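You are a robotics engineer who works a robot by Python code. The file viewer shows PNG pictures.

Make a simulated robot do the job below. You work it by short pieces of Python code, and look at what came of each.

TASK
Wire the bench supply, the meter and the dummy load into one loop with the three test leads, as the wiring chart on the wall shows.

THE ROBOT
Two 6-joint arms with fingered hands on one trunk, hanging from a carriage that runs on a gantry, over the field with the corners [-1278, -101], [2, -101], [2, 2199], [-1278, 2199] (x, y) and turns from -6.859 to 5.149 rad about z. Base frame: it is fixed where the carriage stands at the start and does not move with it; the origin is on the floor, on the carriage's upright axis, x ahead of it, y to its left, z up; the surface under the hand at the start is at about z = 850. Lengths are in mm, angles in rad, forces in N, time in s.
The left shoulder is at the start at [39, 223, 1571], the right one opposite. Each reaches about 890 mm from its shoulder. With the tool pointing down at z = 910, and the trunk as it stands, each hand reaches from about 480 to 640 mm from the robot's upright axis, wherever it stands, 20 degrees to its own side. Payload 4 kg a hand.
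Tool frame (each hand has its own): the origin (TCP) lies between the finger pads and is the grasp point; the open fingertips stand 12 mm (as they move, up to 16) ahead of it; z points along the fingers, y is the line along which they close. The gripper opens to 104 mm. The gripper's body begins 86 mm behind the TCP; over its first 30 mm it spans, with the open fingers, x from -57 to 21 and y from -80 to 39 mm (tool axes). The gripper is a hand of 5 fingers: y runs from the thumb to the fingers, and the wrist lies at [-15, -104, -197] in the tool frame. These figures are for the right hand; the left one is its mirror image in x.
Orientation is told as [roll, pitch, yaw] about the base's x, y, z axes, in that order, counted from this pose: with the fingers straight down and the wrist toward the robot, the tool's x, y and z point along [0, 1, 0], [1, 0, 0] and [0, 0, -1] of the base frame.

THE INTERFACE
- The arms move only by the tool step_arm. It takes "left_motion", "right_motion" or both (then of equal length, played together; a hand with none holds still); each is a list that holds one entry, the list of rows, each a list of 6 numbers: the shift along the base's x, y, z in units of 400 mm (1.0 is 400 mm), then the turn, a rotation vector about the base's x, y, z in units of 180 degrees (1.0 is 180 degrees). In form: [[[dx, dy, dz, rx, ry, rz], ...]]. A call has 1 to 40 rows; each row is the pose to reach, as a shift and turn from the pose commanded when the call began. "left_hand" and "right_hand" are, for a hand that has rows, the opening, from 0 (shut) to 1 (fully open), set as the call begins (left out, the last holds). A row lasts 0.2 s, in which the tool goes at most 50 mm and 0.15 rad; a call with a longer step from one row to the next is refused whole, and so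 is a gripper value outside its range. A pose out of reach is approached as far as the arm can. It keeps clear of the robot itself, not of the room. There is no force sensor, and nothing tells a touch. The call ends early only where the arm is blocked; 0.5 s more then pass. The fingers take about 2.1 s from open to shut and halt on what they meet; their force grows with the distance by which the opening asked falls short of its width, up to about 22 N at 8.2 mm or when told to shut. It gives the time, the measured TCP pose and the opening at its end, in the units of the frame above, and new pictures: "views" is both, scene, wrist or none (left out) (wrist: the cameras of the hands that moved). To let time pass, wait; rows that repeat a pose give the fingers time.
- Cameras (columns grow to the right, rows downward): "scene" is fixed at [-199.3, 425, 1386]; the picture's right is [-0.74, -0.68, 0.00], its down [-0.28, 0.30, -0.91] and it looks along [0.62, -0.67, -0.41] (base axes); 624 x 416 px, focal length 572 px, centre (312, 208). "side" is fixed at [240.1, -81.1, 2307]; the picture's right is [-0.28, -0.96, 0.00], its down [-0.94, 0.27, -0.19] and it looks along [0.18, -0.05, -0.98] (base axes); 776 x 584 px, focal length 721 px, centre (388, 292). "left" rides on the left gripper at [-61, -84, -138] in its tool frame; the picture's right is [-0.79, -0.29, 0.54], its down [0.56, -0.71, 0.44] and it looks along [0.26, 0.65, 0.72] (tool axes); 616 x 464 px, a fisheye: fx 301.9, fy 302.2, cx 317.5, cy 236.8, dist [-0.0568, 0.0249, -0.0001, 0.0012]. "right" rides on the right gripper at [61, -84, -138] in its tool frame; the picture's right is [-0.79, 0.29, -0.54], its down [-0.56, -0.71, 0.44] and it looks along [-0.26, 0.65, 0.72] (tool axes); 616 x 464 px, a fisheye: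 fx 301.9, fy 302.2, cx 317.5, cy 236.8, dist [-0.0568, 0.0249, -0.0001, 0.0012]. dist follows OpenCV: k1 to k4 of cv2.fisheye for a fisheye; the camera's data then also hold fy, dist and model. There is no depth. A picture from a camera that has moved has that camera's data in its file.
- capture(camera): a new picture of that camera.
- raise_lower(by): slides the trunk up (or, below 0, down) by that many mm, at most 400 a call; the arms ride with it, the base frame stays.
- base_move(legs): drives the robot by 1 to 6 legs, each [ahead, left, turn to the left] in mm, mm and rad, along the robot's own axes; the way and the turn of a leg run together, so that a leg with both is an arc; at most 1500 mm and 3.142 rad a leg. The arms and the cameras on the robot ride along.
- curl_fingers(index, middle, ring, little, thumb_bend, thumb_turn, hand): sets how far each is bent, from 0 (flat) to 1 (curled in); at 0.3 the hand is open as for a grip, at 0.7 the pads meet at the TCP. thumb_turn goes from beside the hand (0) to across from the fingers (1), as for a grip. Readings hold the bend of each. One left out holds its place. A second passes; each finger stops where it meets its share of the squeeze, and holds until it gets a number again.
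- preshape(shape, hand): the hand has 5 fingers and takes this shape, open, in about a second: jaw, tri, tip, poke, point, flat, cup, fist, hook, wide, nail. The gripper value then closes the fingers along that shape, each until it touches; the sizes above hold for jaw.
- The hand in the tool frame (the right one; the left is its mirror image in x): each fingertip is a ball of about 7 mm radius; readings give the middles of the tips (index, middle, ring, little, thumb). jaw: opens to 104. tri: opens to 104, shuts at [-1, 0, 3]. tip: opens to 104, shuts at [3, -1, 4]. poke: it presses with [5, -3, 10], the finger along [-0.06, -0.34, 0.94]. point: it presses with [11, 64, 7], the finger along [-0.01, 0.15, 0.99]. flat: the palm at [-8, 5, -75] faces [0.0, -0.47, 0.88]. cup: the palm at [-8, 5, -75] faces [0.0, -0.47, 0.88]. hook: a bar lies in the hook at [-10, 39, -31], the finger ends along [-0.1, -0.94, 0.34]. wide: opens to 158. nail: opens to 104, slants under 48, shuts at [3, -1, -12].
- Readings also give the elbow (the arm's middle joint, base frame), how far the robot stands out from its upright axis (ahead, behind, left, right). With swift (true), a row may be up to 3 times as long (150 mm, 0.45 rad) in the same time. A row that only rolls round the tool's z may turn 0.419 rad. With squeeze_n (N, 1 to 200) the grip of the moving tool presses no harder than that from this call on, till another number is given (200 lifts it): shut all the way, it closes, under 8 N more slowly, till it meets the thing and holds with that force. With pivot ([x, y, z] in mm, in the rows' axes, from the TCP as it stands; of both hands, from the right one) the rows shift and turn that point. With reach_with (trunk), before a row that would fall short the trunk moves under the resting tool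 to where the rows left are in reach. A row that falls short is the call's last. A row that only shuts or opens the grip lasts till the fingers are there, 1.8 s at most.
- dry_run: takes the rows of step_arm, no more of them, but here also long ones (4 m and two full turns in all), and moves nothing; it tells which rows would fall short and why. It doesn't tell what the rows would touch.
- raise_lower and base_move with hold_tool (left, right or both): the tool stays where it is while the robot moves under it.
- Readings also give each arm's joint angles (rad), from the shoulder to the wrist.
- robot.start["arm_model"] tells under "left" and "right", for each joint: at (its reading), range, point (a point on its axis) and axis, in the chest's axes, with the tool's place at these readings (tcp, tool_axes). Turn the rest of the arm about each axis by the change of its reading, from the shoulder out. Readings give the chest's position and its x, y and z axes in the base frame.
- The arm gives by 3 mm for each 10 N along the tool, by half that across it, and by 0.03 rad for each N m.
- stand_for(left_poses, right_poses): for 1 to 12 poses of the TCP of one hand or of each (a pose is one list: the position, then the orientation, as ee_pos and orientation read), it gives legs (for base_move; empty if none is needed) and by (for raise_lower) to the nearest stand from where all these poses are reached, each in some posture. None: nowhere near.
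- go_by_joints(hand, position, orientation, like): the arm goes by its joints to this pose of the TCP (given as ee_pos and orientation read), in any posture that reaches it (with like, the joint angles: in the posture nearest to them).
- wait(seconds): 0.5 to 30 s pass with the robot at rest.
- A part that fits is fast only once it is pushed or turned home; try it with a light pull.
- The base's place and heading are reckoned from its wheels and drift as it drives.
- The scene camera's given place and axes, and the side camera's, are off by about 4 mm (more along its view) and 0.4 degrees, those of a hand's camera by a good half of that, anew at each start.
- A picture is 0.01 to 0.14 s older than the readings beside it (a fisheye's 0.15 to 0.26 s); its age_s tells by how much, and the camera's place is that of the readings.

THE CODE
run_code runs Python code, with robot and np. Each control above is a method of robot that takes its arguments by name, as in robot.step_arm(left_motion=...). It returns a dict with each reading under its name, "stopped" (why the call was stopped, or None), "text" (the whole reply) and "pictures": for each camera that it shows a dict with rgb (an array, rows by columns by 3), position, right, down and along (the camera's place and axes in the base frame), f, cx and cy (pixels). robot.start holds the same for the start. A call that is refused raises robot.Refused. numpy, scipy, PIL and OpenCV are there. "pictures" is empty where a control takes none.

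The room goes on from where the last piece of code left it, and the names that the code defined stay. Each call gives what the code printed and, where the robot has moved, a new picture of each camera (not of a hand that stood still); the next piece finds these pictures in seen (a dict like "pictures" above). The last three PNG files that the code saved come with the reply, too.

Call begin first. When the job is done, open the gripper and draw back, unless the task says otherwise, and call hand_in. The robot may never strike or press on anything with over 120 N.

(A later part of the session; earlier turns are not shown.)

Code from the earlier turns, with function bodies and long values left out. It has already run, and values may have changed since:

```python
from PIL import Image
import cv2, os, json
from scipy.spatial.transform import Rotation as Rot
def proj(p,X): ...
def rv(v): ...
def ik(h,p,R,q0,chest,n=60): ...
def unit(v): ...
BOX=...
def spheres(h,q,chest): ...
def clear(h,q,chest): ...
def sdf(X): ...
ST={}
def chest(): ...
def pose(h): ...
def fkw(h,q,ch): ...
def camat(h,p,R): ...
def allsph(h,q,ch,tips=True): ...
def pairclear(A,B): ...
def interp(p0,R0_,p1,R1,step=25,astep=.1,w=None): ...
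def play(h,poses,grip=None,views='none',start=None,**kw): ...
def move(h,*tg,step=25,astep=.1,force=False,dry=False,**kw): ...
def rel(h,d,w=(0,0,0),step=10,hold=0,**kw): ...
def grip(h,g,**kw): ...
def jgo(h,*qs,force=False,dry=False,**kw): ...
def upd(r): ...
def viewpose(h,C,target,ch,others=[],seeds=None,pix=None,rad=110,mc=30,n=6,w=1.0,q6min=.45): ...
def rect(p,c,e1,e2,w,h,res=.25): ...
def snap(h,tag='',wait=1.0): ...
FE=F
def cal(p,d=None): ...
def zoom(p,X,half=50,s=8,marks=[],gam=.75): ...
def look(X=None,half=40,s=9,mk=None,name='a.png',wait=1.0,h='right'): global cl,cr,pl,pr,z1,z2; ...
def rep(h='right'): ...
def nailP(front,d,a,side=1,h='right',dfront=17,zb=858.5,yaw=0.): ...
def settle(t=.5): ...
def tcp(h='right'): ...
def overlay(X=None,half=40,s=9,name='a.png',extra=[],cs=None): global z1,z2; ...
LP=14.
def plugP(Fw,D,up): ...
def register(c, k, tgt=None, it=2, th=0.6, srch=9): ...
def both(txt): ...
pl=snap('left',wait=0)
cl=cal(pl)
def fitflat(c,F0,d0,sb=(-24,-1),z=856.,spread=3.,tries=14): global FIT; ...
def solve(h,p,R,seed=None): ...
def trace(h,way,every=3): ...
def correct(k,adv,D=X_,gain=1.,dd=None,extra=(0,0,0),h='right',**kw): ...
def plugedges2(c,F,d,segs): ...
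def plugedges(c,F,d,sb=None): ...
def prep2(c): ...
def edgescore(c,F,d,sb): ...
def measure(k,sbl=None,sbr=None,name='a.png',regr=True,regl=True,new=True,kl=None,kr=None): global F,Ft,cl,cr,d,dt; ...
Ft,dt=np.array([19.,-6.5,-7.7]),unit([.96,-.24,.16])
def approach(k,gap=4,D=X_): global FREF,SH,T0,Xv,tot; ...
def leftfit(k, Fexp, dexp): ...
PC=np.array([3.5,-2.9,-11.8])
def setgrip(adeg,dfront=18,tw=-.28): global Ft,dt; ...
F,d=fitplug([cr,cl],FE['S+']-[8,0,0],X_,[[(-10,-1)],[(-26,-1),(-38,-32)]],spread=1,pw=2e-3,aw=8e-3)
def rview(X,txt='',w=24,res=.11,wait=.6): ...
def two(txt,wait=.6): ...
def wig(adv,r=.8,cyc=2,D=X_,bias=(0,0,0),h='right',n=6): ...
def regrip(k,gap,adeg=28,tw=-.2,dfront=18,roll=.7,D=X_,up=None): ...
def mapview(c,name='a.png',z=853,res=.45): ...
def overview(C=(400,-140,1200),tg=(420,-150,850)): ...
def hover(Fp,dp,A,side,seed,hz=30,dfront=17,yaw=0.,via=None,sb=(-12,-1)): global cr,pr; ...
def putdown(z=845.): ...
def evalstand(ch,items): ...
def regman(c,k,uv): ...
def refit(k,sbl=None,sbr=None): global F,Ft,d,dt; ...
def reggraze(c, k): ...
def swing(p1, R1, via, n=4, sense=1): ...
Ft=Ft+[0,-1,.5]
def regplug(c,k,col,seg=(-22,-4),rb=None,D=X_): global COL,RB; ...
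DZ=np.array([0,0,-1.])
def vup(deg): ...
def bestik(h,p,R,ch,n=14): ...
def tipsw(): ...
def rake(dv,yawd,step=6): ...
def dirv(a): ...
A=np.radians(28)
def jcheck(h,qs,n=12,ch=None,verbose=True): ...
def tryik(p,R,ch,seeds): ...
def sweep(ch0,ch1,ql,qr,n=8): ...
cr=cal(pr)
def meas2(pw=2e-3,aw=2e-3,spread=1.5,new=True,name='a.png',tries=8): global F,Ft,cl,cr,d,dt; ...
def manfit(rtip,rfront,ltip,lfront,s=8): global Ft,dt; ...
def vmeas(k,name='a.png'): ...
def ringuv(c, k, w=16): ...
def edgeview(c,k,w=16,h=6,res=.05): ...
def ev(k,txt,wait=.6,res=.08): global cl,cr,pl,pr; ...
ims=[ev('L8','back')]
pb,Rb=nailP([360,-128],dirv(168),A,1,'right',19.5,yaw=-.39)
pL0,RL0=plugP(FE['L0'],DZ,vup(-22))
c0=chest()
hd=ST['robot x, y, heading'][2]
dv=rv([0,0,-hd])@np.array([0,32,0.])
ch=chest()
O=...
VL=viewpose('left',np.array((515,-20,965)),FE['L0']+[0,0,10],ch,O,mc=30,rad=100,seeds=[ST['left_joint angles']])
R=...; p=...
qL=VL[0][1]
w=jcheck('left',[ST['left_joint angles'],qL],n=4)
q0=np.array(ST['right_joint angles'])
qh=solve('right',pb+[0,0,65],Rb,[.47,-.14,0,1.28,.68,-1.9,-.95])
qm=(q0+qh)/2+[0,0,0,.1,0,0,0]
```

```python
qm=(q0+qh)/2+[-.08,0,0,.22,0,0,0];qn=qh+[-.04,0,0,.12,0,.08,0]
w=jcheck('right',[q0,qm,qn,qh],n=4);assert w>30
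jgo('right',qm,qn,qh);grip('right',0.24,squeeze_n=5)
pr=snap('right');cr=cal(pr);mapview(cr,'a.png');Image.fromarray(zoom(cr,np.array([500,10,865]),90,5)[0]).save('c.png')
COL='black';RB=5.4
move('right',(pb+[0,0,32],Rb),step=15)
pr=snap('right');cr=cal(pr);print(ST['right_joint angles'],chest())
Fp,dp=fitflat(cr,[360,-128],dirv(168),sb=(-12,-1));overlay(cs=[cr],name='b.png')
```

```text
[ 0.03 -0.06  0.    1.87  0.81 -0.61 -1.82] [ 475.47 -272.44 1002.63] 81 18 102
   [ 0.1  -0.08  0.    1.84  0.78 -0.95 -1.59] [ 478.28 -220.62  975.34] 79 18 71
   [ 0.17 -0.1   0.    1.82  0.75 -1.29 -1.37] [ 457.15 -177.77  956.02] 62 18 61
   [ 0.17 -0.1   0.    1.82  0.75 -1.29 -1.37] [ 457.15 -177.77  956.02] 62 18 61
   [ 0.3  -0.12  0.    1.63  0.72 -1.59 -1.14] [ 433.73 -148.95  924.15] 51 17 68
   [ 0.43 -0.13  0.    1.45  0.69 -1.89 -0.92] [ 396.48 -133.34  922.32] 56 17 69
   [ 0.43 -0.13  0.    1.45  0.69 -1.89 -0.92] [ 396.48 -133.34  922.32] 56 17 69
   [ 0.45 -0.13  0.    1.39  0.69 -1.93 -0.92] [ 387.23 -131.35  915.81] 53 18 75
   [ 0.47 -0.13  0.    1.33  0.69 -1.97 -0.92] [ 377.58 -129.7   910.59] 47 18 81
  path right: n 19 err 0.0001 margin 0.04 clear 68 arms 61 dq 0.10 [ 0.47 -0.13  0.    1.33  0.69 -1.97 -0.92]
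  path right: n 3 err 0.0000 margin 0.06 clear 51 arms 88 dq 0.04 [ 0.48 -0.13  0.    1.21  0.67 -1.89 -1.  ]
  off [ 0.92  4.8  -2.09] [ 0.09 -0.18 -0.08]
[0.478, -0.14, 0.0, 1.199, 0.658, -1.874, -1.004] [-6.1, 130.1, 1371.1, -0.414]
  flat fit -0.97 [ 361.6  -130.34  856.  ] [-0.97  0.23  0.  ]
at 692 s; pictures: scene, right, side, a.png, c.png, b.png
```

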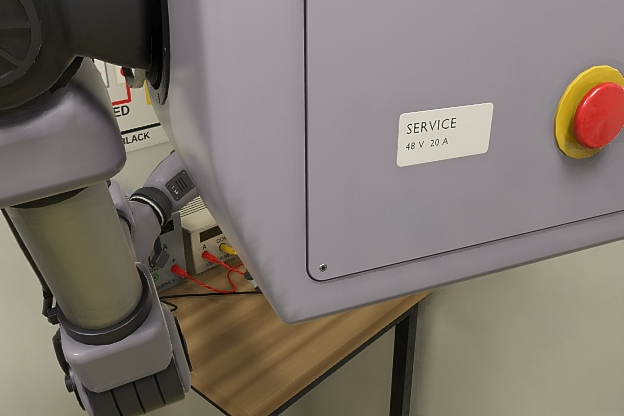

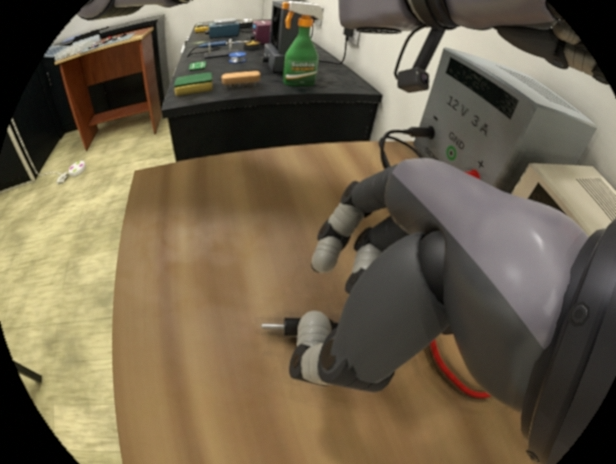

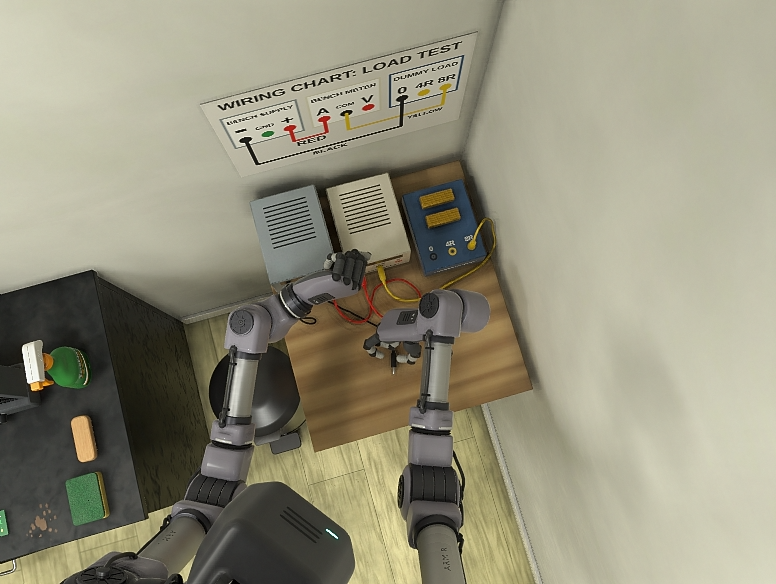

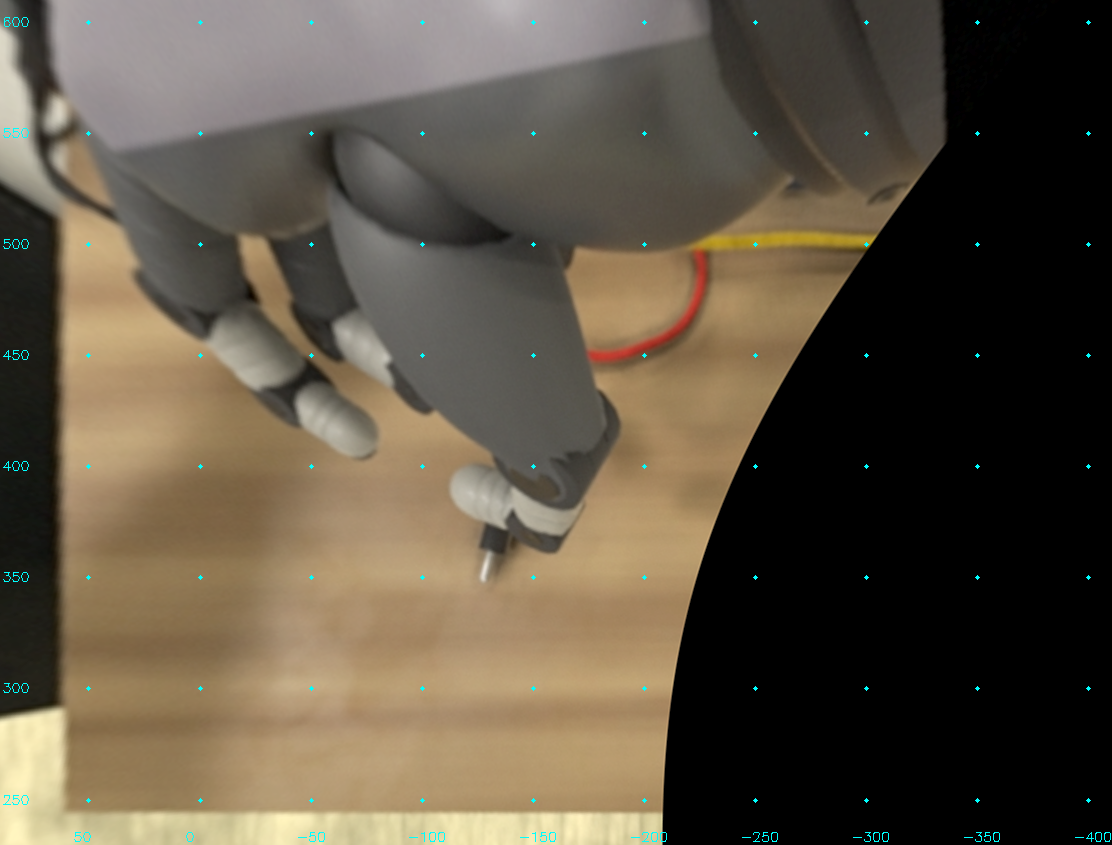

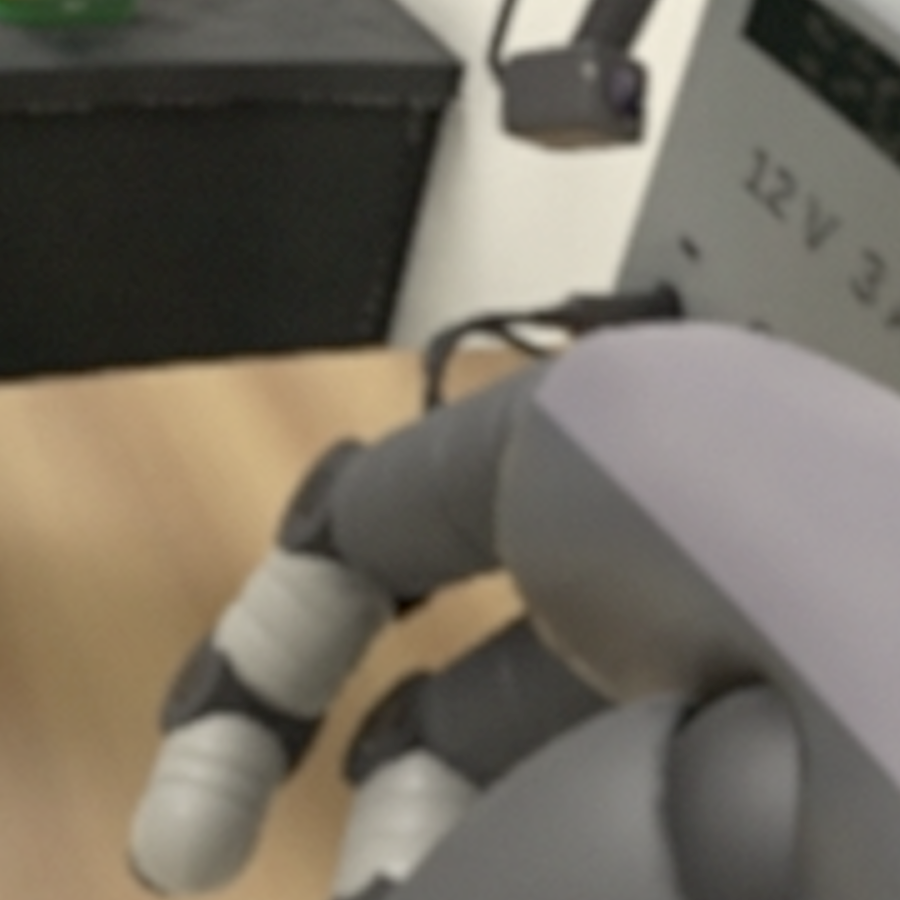

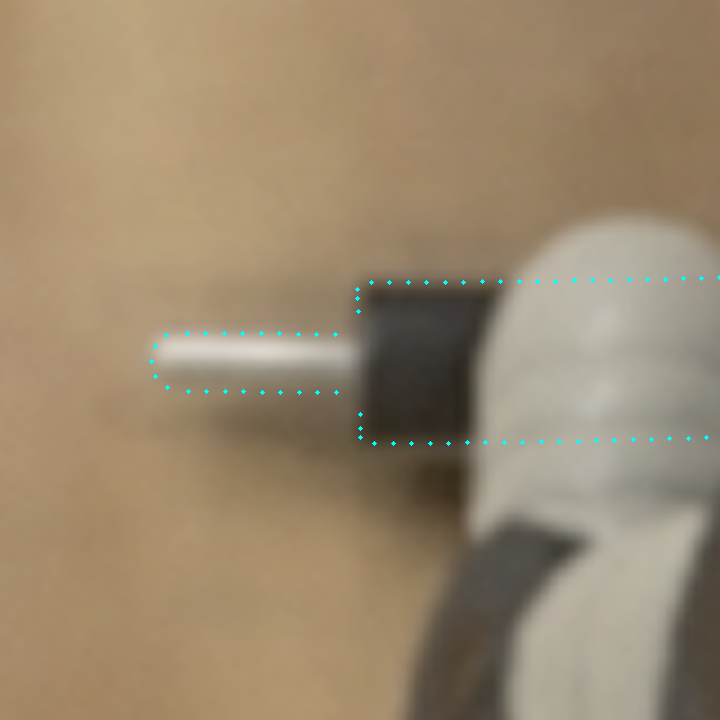

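```python
A=np.radians(25)
t,R=cr['tool'];pg,Rg=nailP(Fp,dp,A,1,'right',19.5,856.8,-.39)
play('right',interp(t,R,pg+[0,0,12],Rg,6,.05)+interp(pg+[0,0,12],Rg,pg+[0,0,5],Rg,3),start=(t,R));settle();print(tcp()[0]-pg)
pr=snap('right');c=cal(pr);F2,d2=fitflat(c,Fp,dp,sb=(-22,-1),spread=1.5,tries=6);i0=zoom(c,c['tool'][0],70,5)[0]
t,R=c['tool'];pg2,Rg2=nailP(F2,d2,A,1,'right',19.5,856.6,-.39);print(pg2-t)
assert np.linalg.norm(pg2-t)<9
play('right',interp(t,R,pg2,Rg,2),start=(t,R));settle();print(tcp()[0]-pg2,np.array(ST['right_fingertips']).tolist())
grip('right',0.0,squeeze_n=5);settle(.8);rep()
rel('right',[0,0,14],step=4)
pr=snap('right');cr=cal(pr);rep();Image.fromarray(np.hstack([i0,zoom(cr,cr['tool'][0],70,5)[0]])).save('a.png')
```

```text
[-1.2  -3.19  5.  ]
  flat fit -0.99 [ 362.11 -131.65  856.  ] [-0.98  0.21  0.  ]
[ 1.75  2.03 -5.15]
[-1.96 -0.74  1.8 ] [[7.9, 17.7, -12.0], [-9.8, -3.6, -46.9], [-26.6, -6.7, -54.8], [-41.6, -9.2, -61.7], [0.9, -20.7, -13.3]]
[378.0, -135.1, 845.5] [0.435, 0.002, 0.954] w 6.0 [[6.5, 6.0, -12.5], [-10.1, -3.0, -57.2], [1.3, -15.2, -12.7]]
[379.2, -131.8, 857.8] [0.436, -0.001, 0.951] w 5.1 [[6.5, 6.0, -12.5], [-10.5, -2.8, -54.5], [1.3, -15.2, -12.7]]
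at 702 s; pictures: scene, right, side, a.png
```

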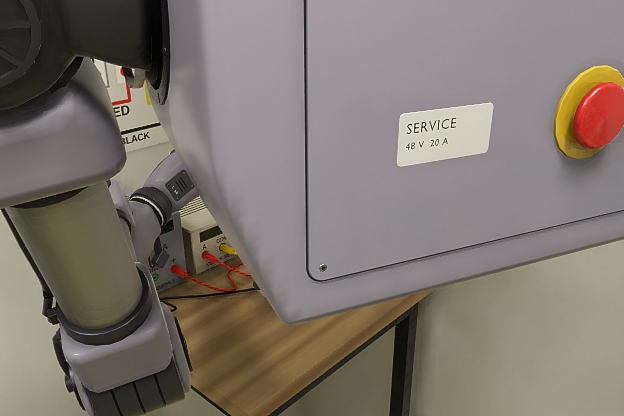

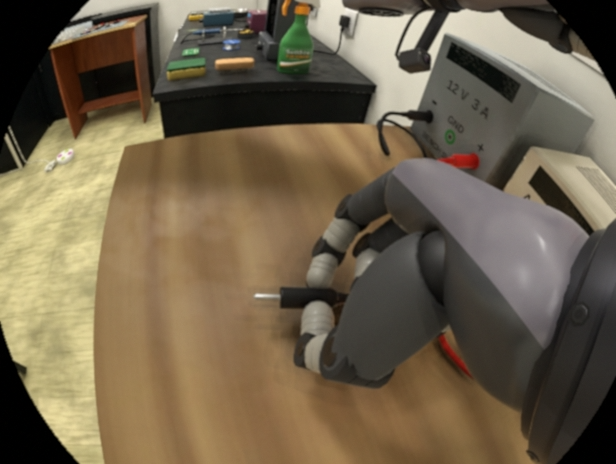

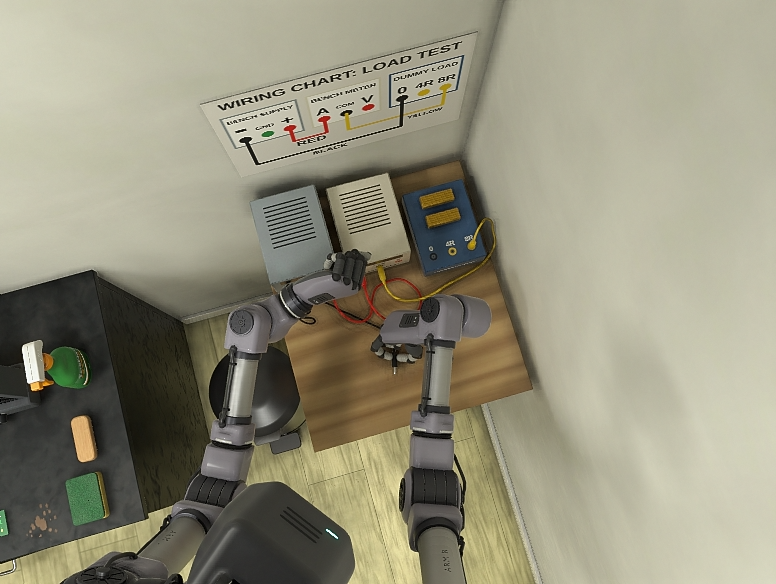

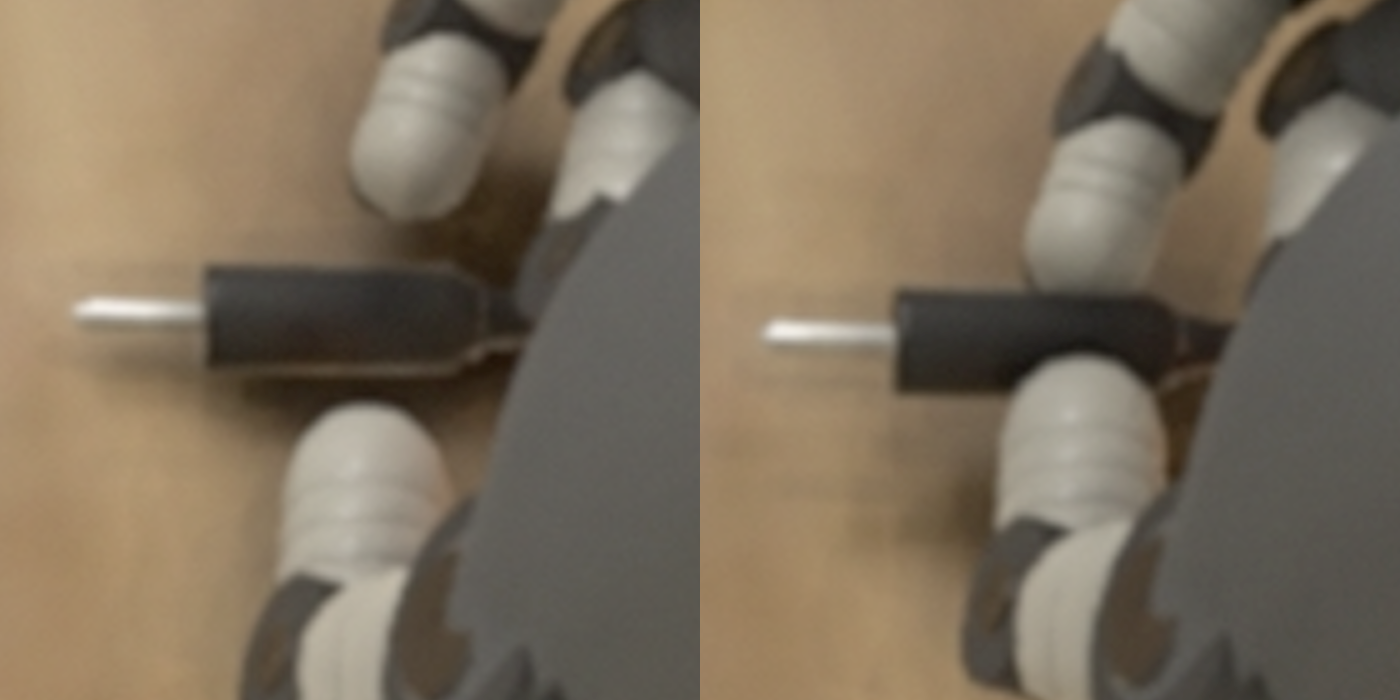

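```python
setgrip(23,20,-.34)
p0,R0=pose('right')
p2,R2=plugP([430,-235,935],DZ,vup(-20))
Rm=rv(Rot.from_matrix(R2@R0.T).as_rotvec()*.5)@R0
way=[(p0+[0,-8,25],None),(np.array([405,-190,925.]),Rm),(p2,R2)]
trace('right',way)
assert move('right',*way,dry=True)
move('right',*way,step=10,astep=.05)
look(wait=.6);Image.fromarray(pl['rgb'][:260,300:]).resize((316*3,260*3),Image.BICUBIC).save('b.png')
```

```text
0 [ 379.2 -135.8  870.3] [ 0.84 -0.2   0.    0.43  0.43 -2.01 -1.77] 0.318 49 14 [ 432.48 -189.09  964.9    50.  ]
3 [ 382.43 -146.08  888.07] [ 0.88 -0.17  0.    0.43  0.52 -2.01 -1.75] 0.169 48 11 [ 481.85 -268.31 1034.2    55.  ]
6 [ 387.26 -155.49  895.99] [ 0.85 -0.13  0.    0.55  0.64 -2.   -1.7 ] 0.000 42 11 [ 476.72 -295.23 1044.98   55.  ]
9 [ 392.1 -164.9  903.9] [ 0.56 -0.08  0.    1.18  0.75 -2.   -1.49] 0.000 40 11 [ 422.05 -307.38 1072.9    55.  ]
12 [ 396.94 -174.31  911.81] [ 0.38 -0.05  0.    1.52  0.78 -1.84 -1.39] 0.000 41 11 [ 365.01 -305.91 1089.13   55.  ]
15 [ 401.77 -183.72  919.73] [ 0.22 -0.04  0.    1.75  0.74 -1.61 -1.35] 0.000 55 11 [ 310.94 -291.58 1092.66   55.  ]
18 [ 409.14 -195.33  928.3 ] [ 0.09 -0.04  0.    1.88  0.7  -1.35 -1.4 ] 0.000 73 11 [ 269.05 -274.25 1082.96   55.  ]
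21 [ 421.57 -211.32  938.19] [ 0.01 -0.01  0.    1.91  0.81 -1.1  -1.61] 0.000 76 11 [ 244.33 -270.79 1059.79   55.  ]
24 [ 434.   -227.3   948.08] [-0.05  0.04  0.    1.88  1.02 -0.84 -1.9 ] 0.000 71 15 [ 261.33 -227.25  945.88   25.  ]
  path right: n 27 err 0.3180 margin 0.00 clear 39 arms 16 dq 0.75 [-0.05  0.09  0.    1.83  1.27 -0.7  -2.19]
Traceback (most recent call last):
  File "code145", line 7, in <module>
    assert move('right',*way,dry=True)
           ~~~~^^^^^^^^^^^^^^^^^^^^^^^
AssertionError
at 702 s; pictures: none, as the robot has not moved
```

```python
R0=np.array([[0,1,0],[1,0,0],[0,0,-1.]])
ps,Rs=pose('right');pk,Rk=fkw('right',ST['right_joint angles'],chest());print(ps-pk,np.abs(Rs-Rk).max())
assert np.abs(Rs-Rk).max()<.03
p2,R2=plugP([430,-235,935],DZ,vup(-20))
Rm=rv(Rot.from_matrix(R2@Rs.T).as_rotvec()*.5)@Rs
way=[(ps+[0,-8,25],None),(np.array([405,-190,925.]),Rm),(p2,R2)]
trace('right',way)
assert move('right',*way,dry=True)
move('right',*way,step=10,astep=.05)
look(wait=.6);Image.fromarray(pl['rgb'][:260,300:]).resize((316*3,260*3),Image.BICUBIC).save('b.png')
```

```text
[-2.98 -1.55 -1.45] 0.00619531545147356
0 [ 379.2 -135.8  870.3] [ 0.45 -0.12  0.    1.24  0.66 -1.84 -1.02] 0.000 51 16 [ 423.38 -167.42  944.28   40.  ]
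3 [ 384.93 -150.96  892.18] [ 0.37 -0.11  0.    1.46  0.65 -1.82 -1.05] 0.000 63 11 [ 370.4  -284.17 1070.81   55.  ]
6 [ 393.53 -167.69  906.24] [ 0.26 -0.09  0.    1.67  0.65 -1.69 -1.16] 0.000 66 11 [ 329.9  -281.2  1087.63   55.  ]
9 [ 402.13 -184.42  920.31] [ 0.15 -0.06  0.    1.82  0.67 -1.51 -1.3 ] 0.000 70 11 [ 291.04 -277.12 1090.21   55.  ]
12 [ 413.29 -200.66  931.6 ] [ 0.06 -0.03  0.    1.9   0.73 -1.27 -1.47] 0.000 74 11 [ 259.85 -272.89 1076.53   55.  ]
15 [ 425.72 -216.65  941.49] [-0.02  0.01  0.    1.91  0.86 -1.01 -1.69] 0.000 77 11 [ 238.2  -270.14 1049.68   55.  ]
18 [ 438.15 -232.63  951.38] [-0.05  0.06  0.    1.86  1.13 -0.77 -2.04] 0.000 60 15 [ 266.25 -231.17  934.91   25.  ]
  path right: n 20 err 0.0001 margin 0.08 clear 49 arms 97 dq 0.16 [-0.05  0.09  0.    1.83  1.27 -0.7  -2.19]
  path right: n 37 err 0.0000 margin 0.08 clear 48 arms 96 dq 0.09 [-0.05  0.09  0.    1.83  1.27 -0.7  -2.19]
  off [ 1.11 -2.94  0.82] [ 0.14  0.01 -0.23]
tcp [ 443.6  -241.11  955.34] [-1.17 -0.35  1.07] w 5.4 tips [[6.5, 6.0, -12.5], [-10.5, -2.8, -54.5], [1.3, -15.2, -12.7]]
at 711 s; pictures: scene, right, side, a.png, b.png
```

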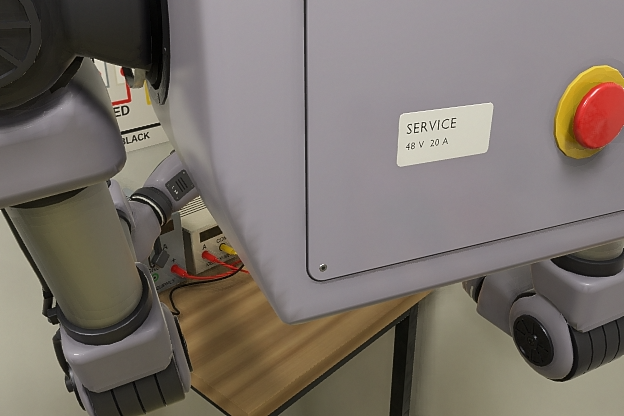

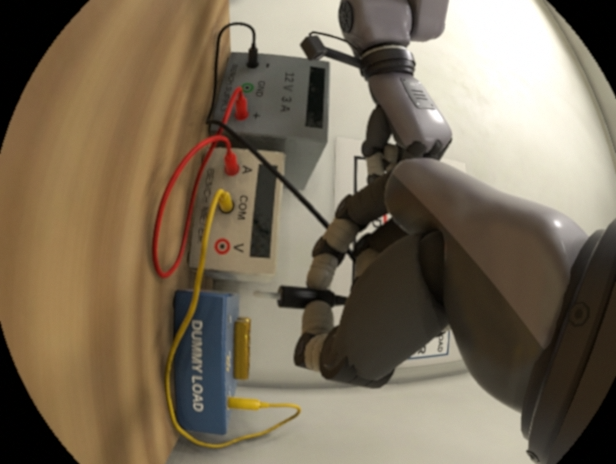

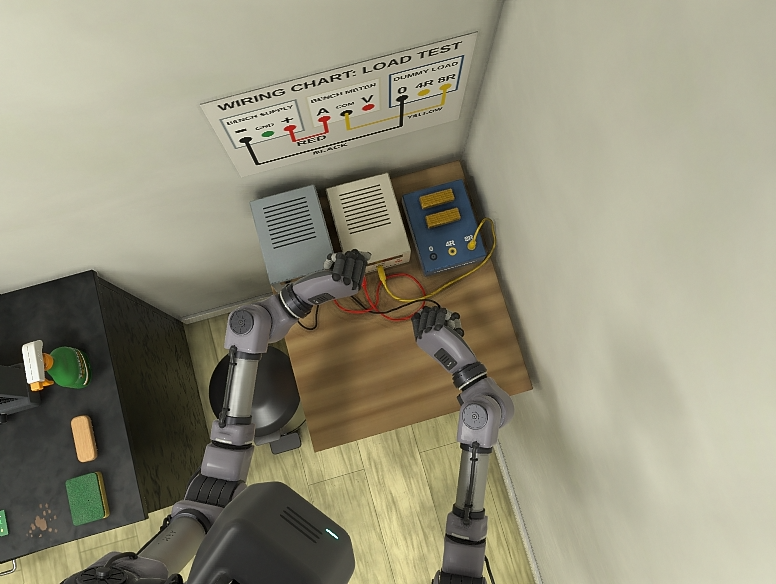

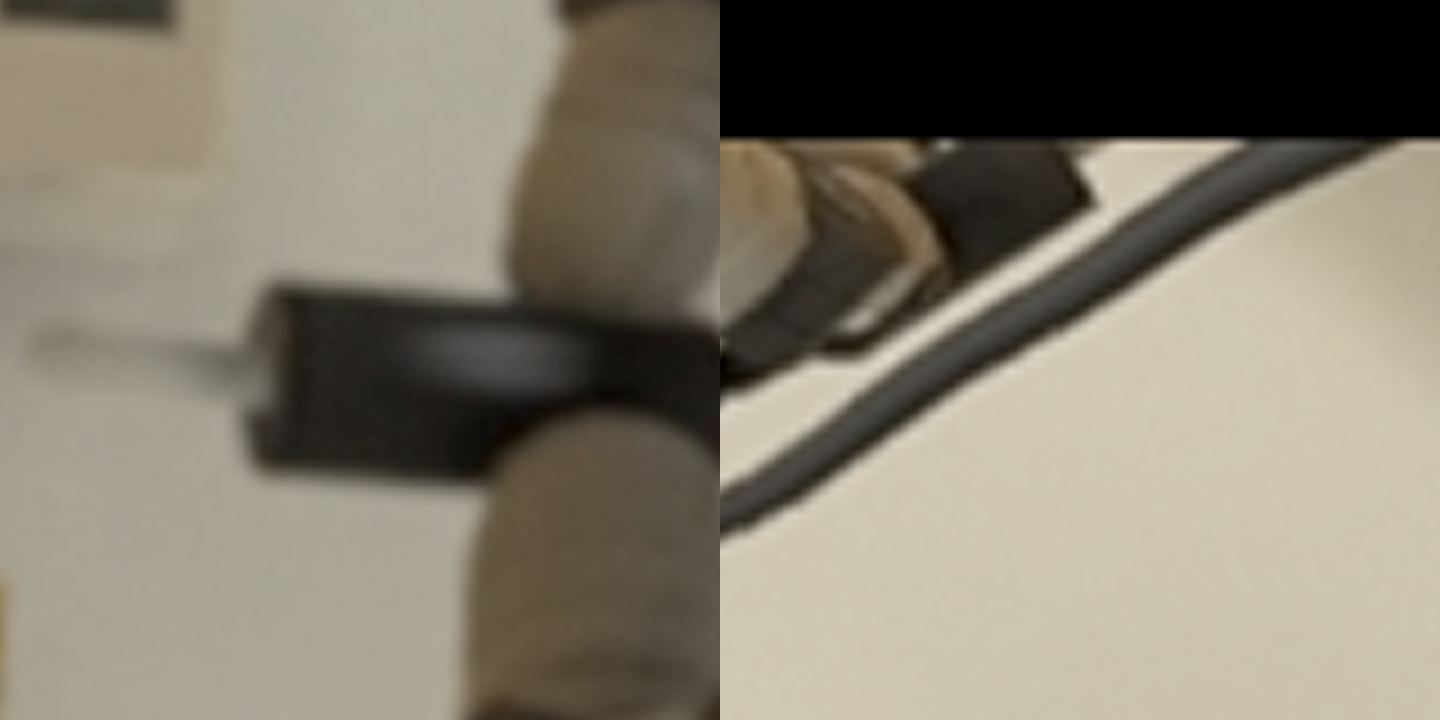

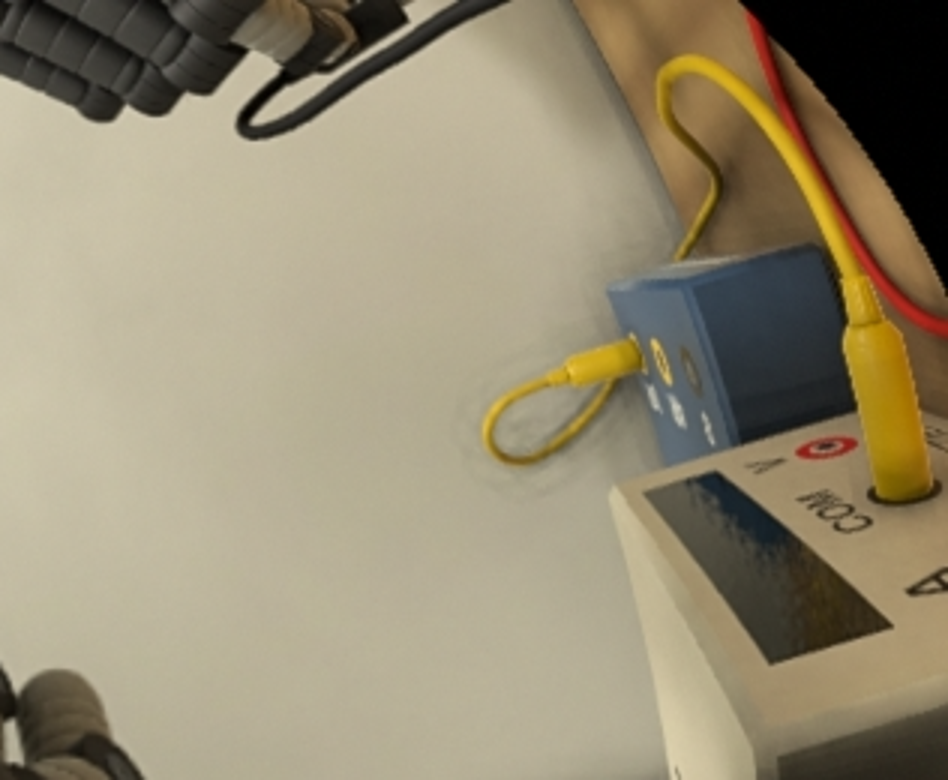

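```python
ps,Rs=pose('right');pt,Rt=plugP(FE['L0']+[0,0,32],DZ,vup(-20))
move('right',(pt,Rt),step=8,astep=.05)
look(wait=.6)
print(register(cr,'L8')[0],register(cl,'L0')[0])
setgrip(12,20,-.3);SBR=[(-10,-1),(-26,-24)];SBL=[(-10,-1)]
meas2(new=False,pw=1e-3,aw=1e-3,spread=2.,tries=12);print('tip-sock',F+d*LP-FE['L0'],Ft-dt*((Ft-PC)@dt)-PC)
Image.fromarray(pl['rgb'][:260,300:]).resize((316*4,260*4),Image.BICUBIC).save('b.png')
```

```text
path right: n 16 err 0.0000 margin 0.23 clear 45 arms 99 dq 0.04 [ 0.32  0.03  0.    1.37  1.32 -0.7  -2.34]
  off [0.01 2.99 0.72] [ 0.14  0.13 -0.07]
tcp [ 559.3  -267.81  951.04] [-1.17 -0.35  1.08] w 5.4 tips [[6.5, 6.0, -12.5], [-10.5, -2.8, -54.5], [1.3, -15.2, -12.7]]
None None
  fit score -2.62 axial split 0.4
 Ft [ 19.13 -12.01  -5.55] dt [ 0.9  -0.4   0.19] A 12 d [-19.15   2.15 -98.12] F [ 545.29 -267.1   932.27]
tip-sock [-5.09  0.23 19.33] [-1.25 -1.51  2.69]
at 715 s; pictures: scene, right, side, a.png, b.png
```

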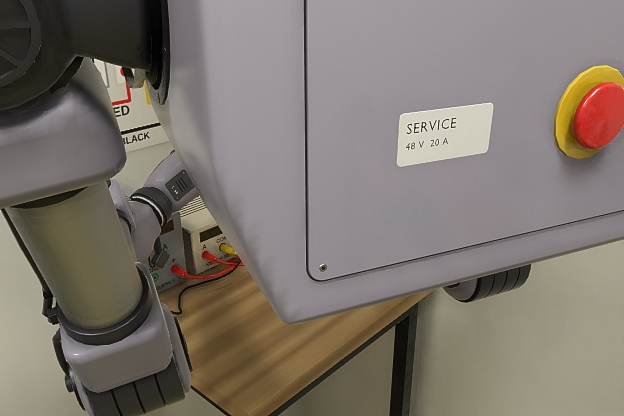

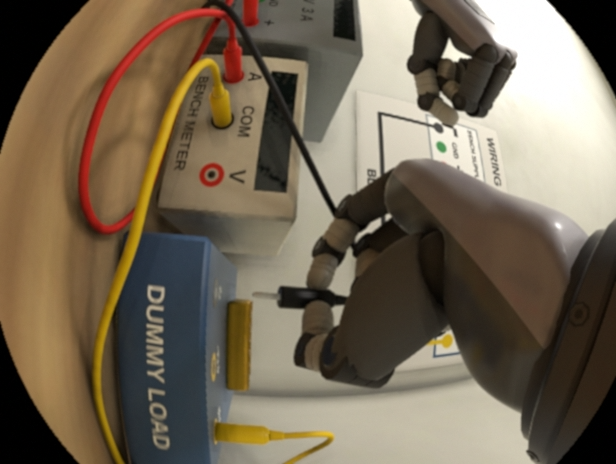

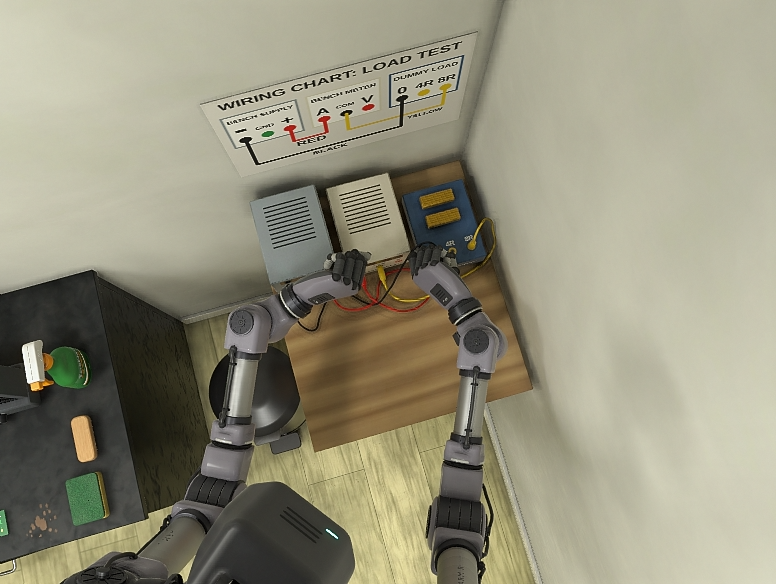

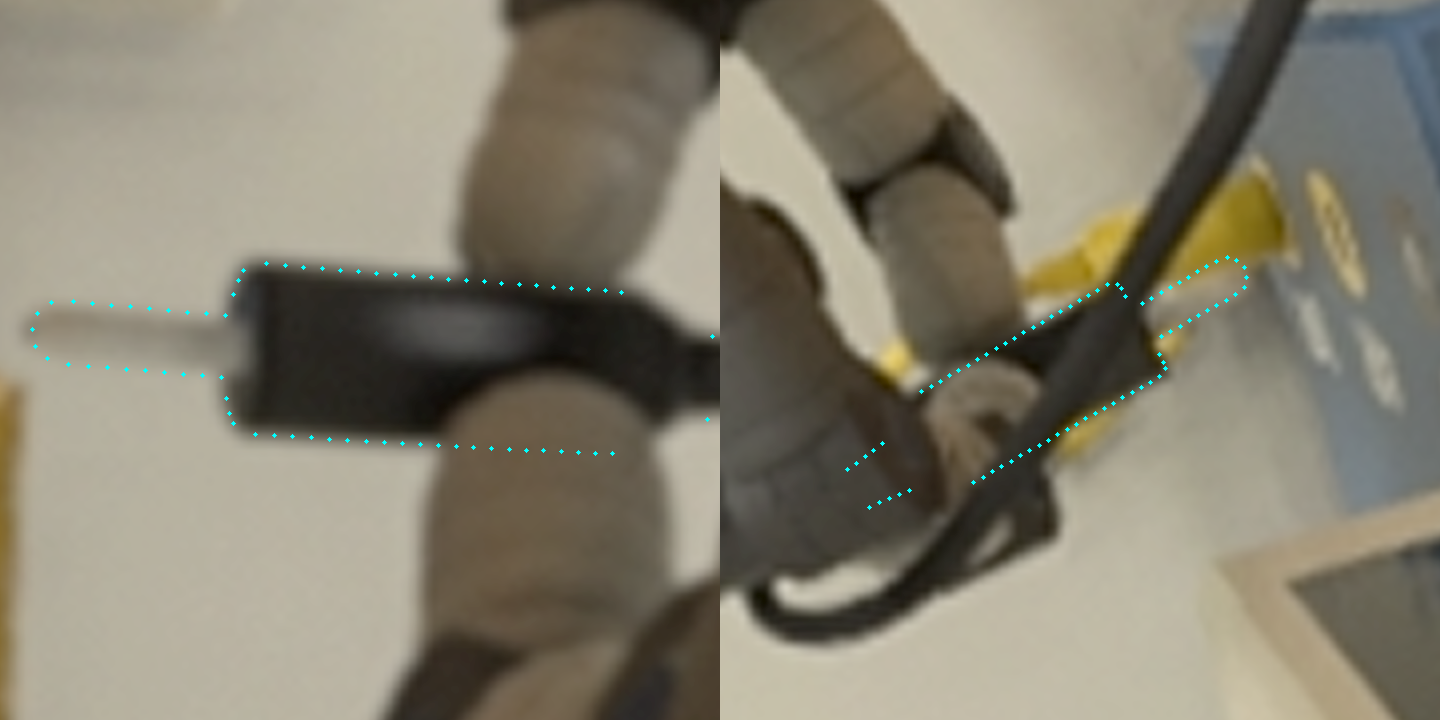

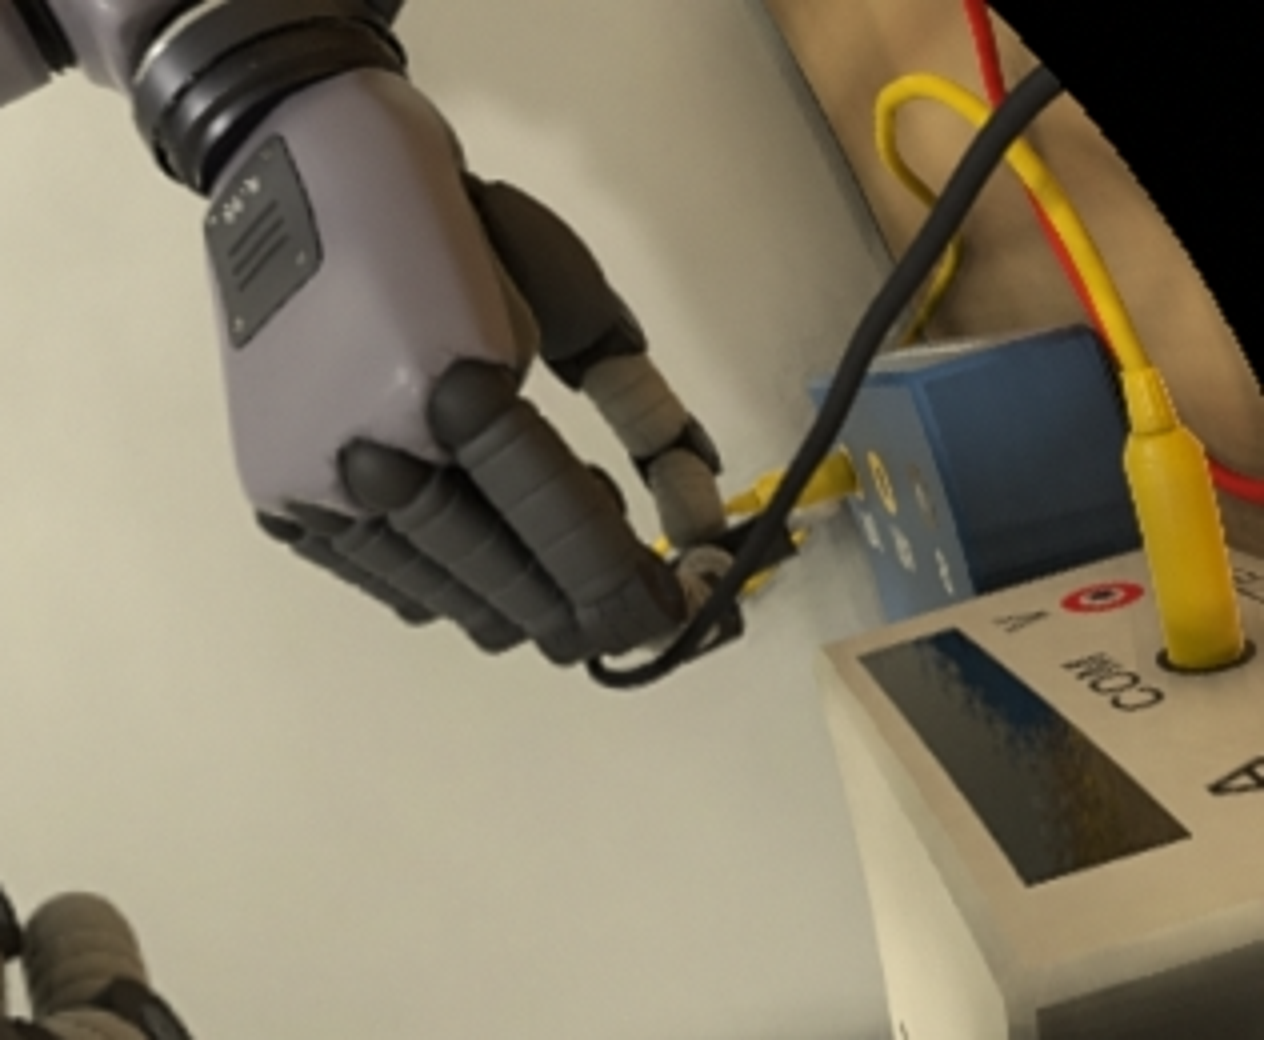

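```python
for c in(cr,cl):
    sh,f=register(c,'L4',srch=12);print(sh,f and round(f['score'],2))
meas2(new=False,pw=2e-3,aw=3e-3,spread=.8,tries=5);print('tip-sock',F+d*LP-FE['L0'])
def edgeview(c,k,w=16,res=.05,up=8,hh=14,lo=20,g=1.8):
    X=FE[k]+[0,0,up];v=unit(X-c['position']);e1=unit(np.cross(v,[0,0,1]));e2=np.cross(v,e1)
    im=rect(c,X,e1,e2,w,hh,res);im=np.clip((im-float(lo))*g,0,255).astype(np.uint8)
    for j in range(-w,w+1,2):cv2.line(im,(int((w+j)/res),im.shape[0]-(20 if j==0 else 8)),(int((w+j)/res),im.shape[0]),(0,255,255),1)
    return im
i0=np.hstack([edgeview(cr,'L0',up=14,hh=20,res=.06),edgeview(cl,'L0',up=14,hh=20,res=.06)])
Image.fromarray(i0).save('b.png')
correct('L0',13,D=DZ,gain=0.)
look(wait=.6)
for c in(cr,cl):
    sh,f=register(c,'L4',srch=12);print(sh,f and round(f['score'],2))
meas2(new=False,pw=2e-3,aw=5e-3,spread=.8,tries=5);print('tip-sock',F+d*LP-FE['L0'])
Image.fromarray(np.hstack([edgeview(cr,'L0',up=10,hh=16),edgeview(cl,'L0',up=10,hh=16)])).save('c.png')
```

```text
[0.33 0.87 0.59] 0.74
[ 0.32 -0.14  0.87] 0.79
  fit score -2.64 axial split 0.0
 Ft [ 19.14 -12.1   -5.72] dt [ 0.9  -0.4   0.19] A 12 d [-19.06   2.15 -98.14] F [ 545.46 -266.25  933.05]
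tip-sock [-4.91  1.08 20.11]
  corr shift [  4.91  -1.08 -13.  ] rot [-0. -0. -0.]
tcp [ 564.62 -269.14  937.36] [-1.17 -0.35  1.07] w 5.4 tips [[6.5, 6.0, -12.5], [-10.5, -2.8, -54.5], [1.3, -15.2, -12.7]]
None 0.49
None None
  fit score -2.63 axial split 0.8
 Ft [ 19.25 -12.46  -6.09] dt [ 0.89 -0.41  0.22] A 14 d [-16.21   0.38 -98.68] F [ 549.89 -268.54  918.34]
tip-sock [-0.08 -1.46  5.33]
at 716 s; pictures: scene, right, side, b.png, a.png, c.png
```

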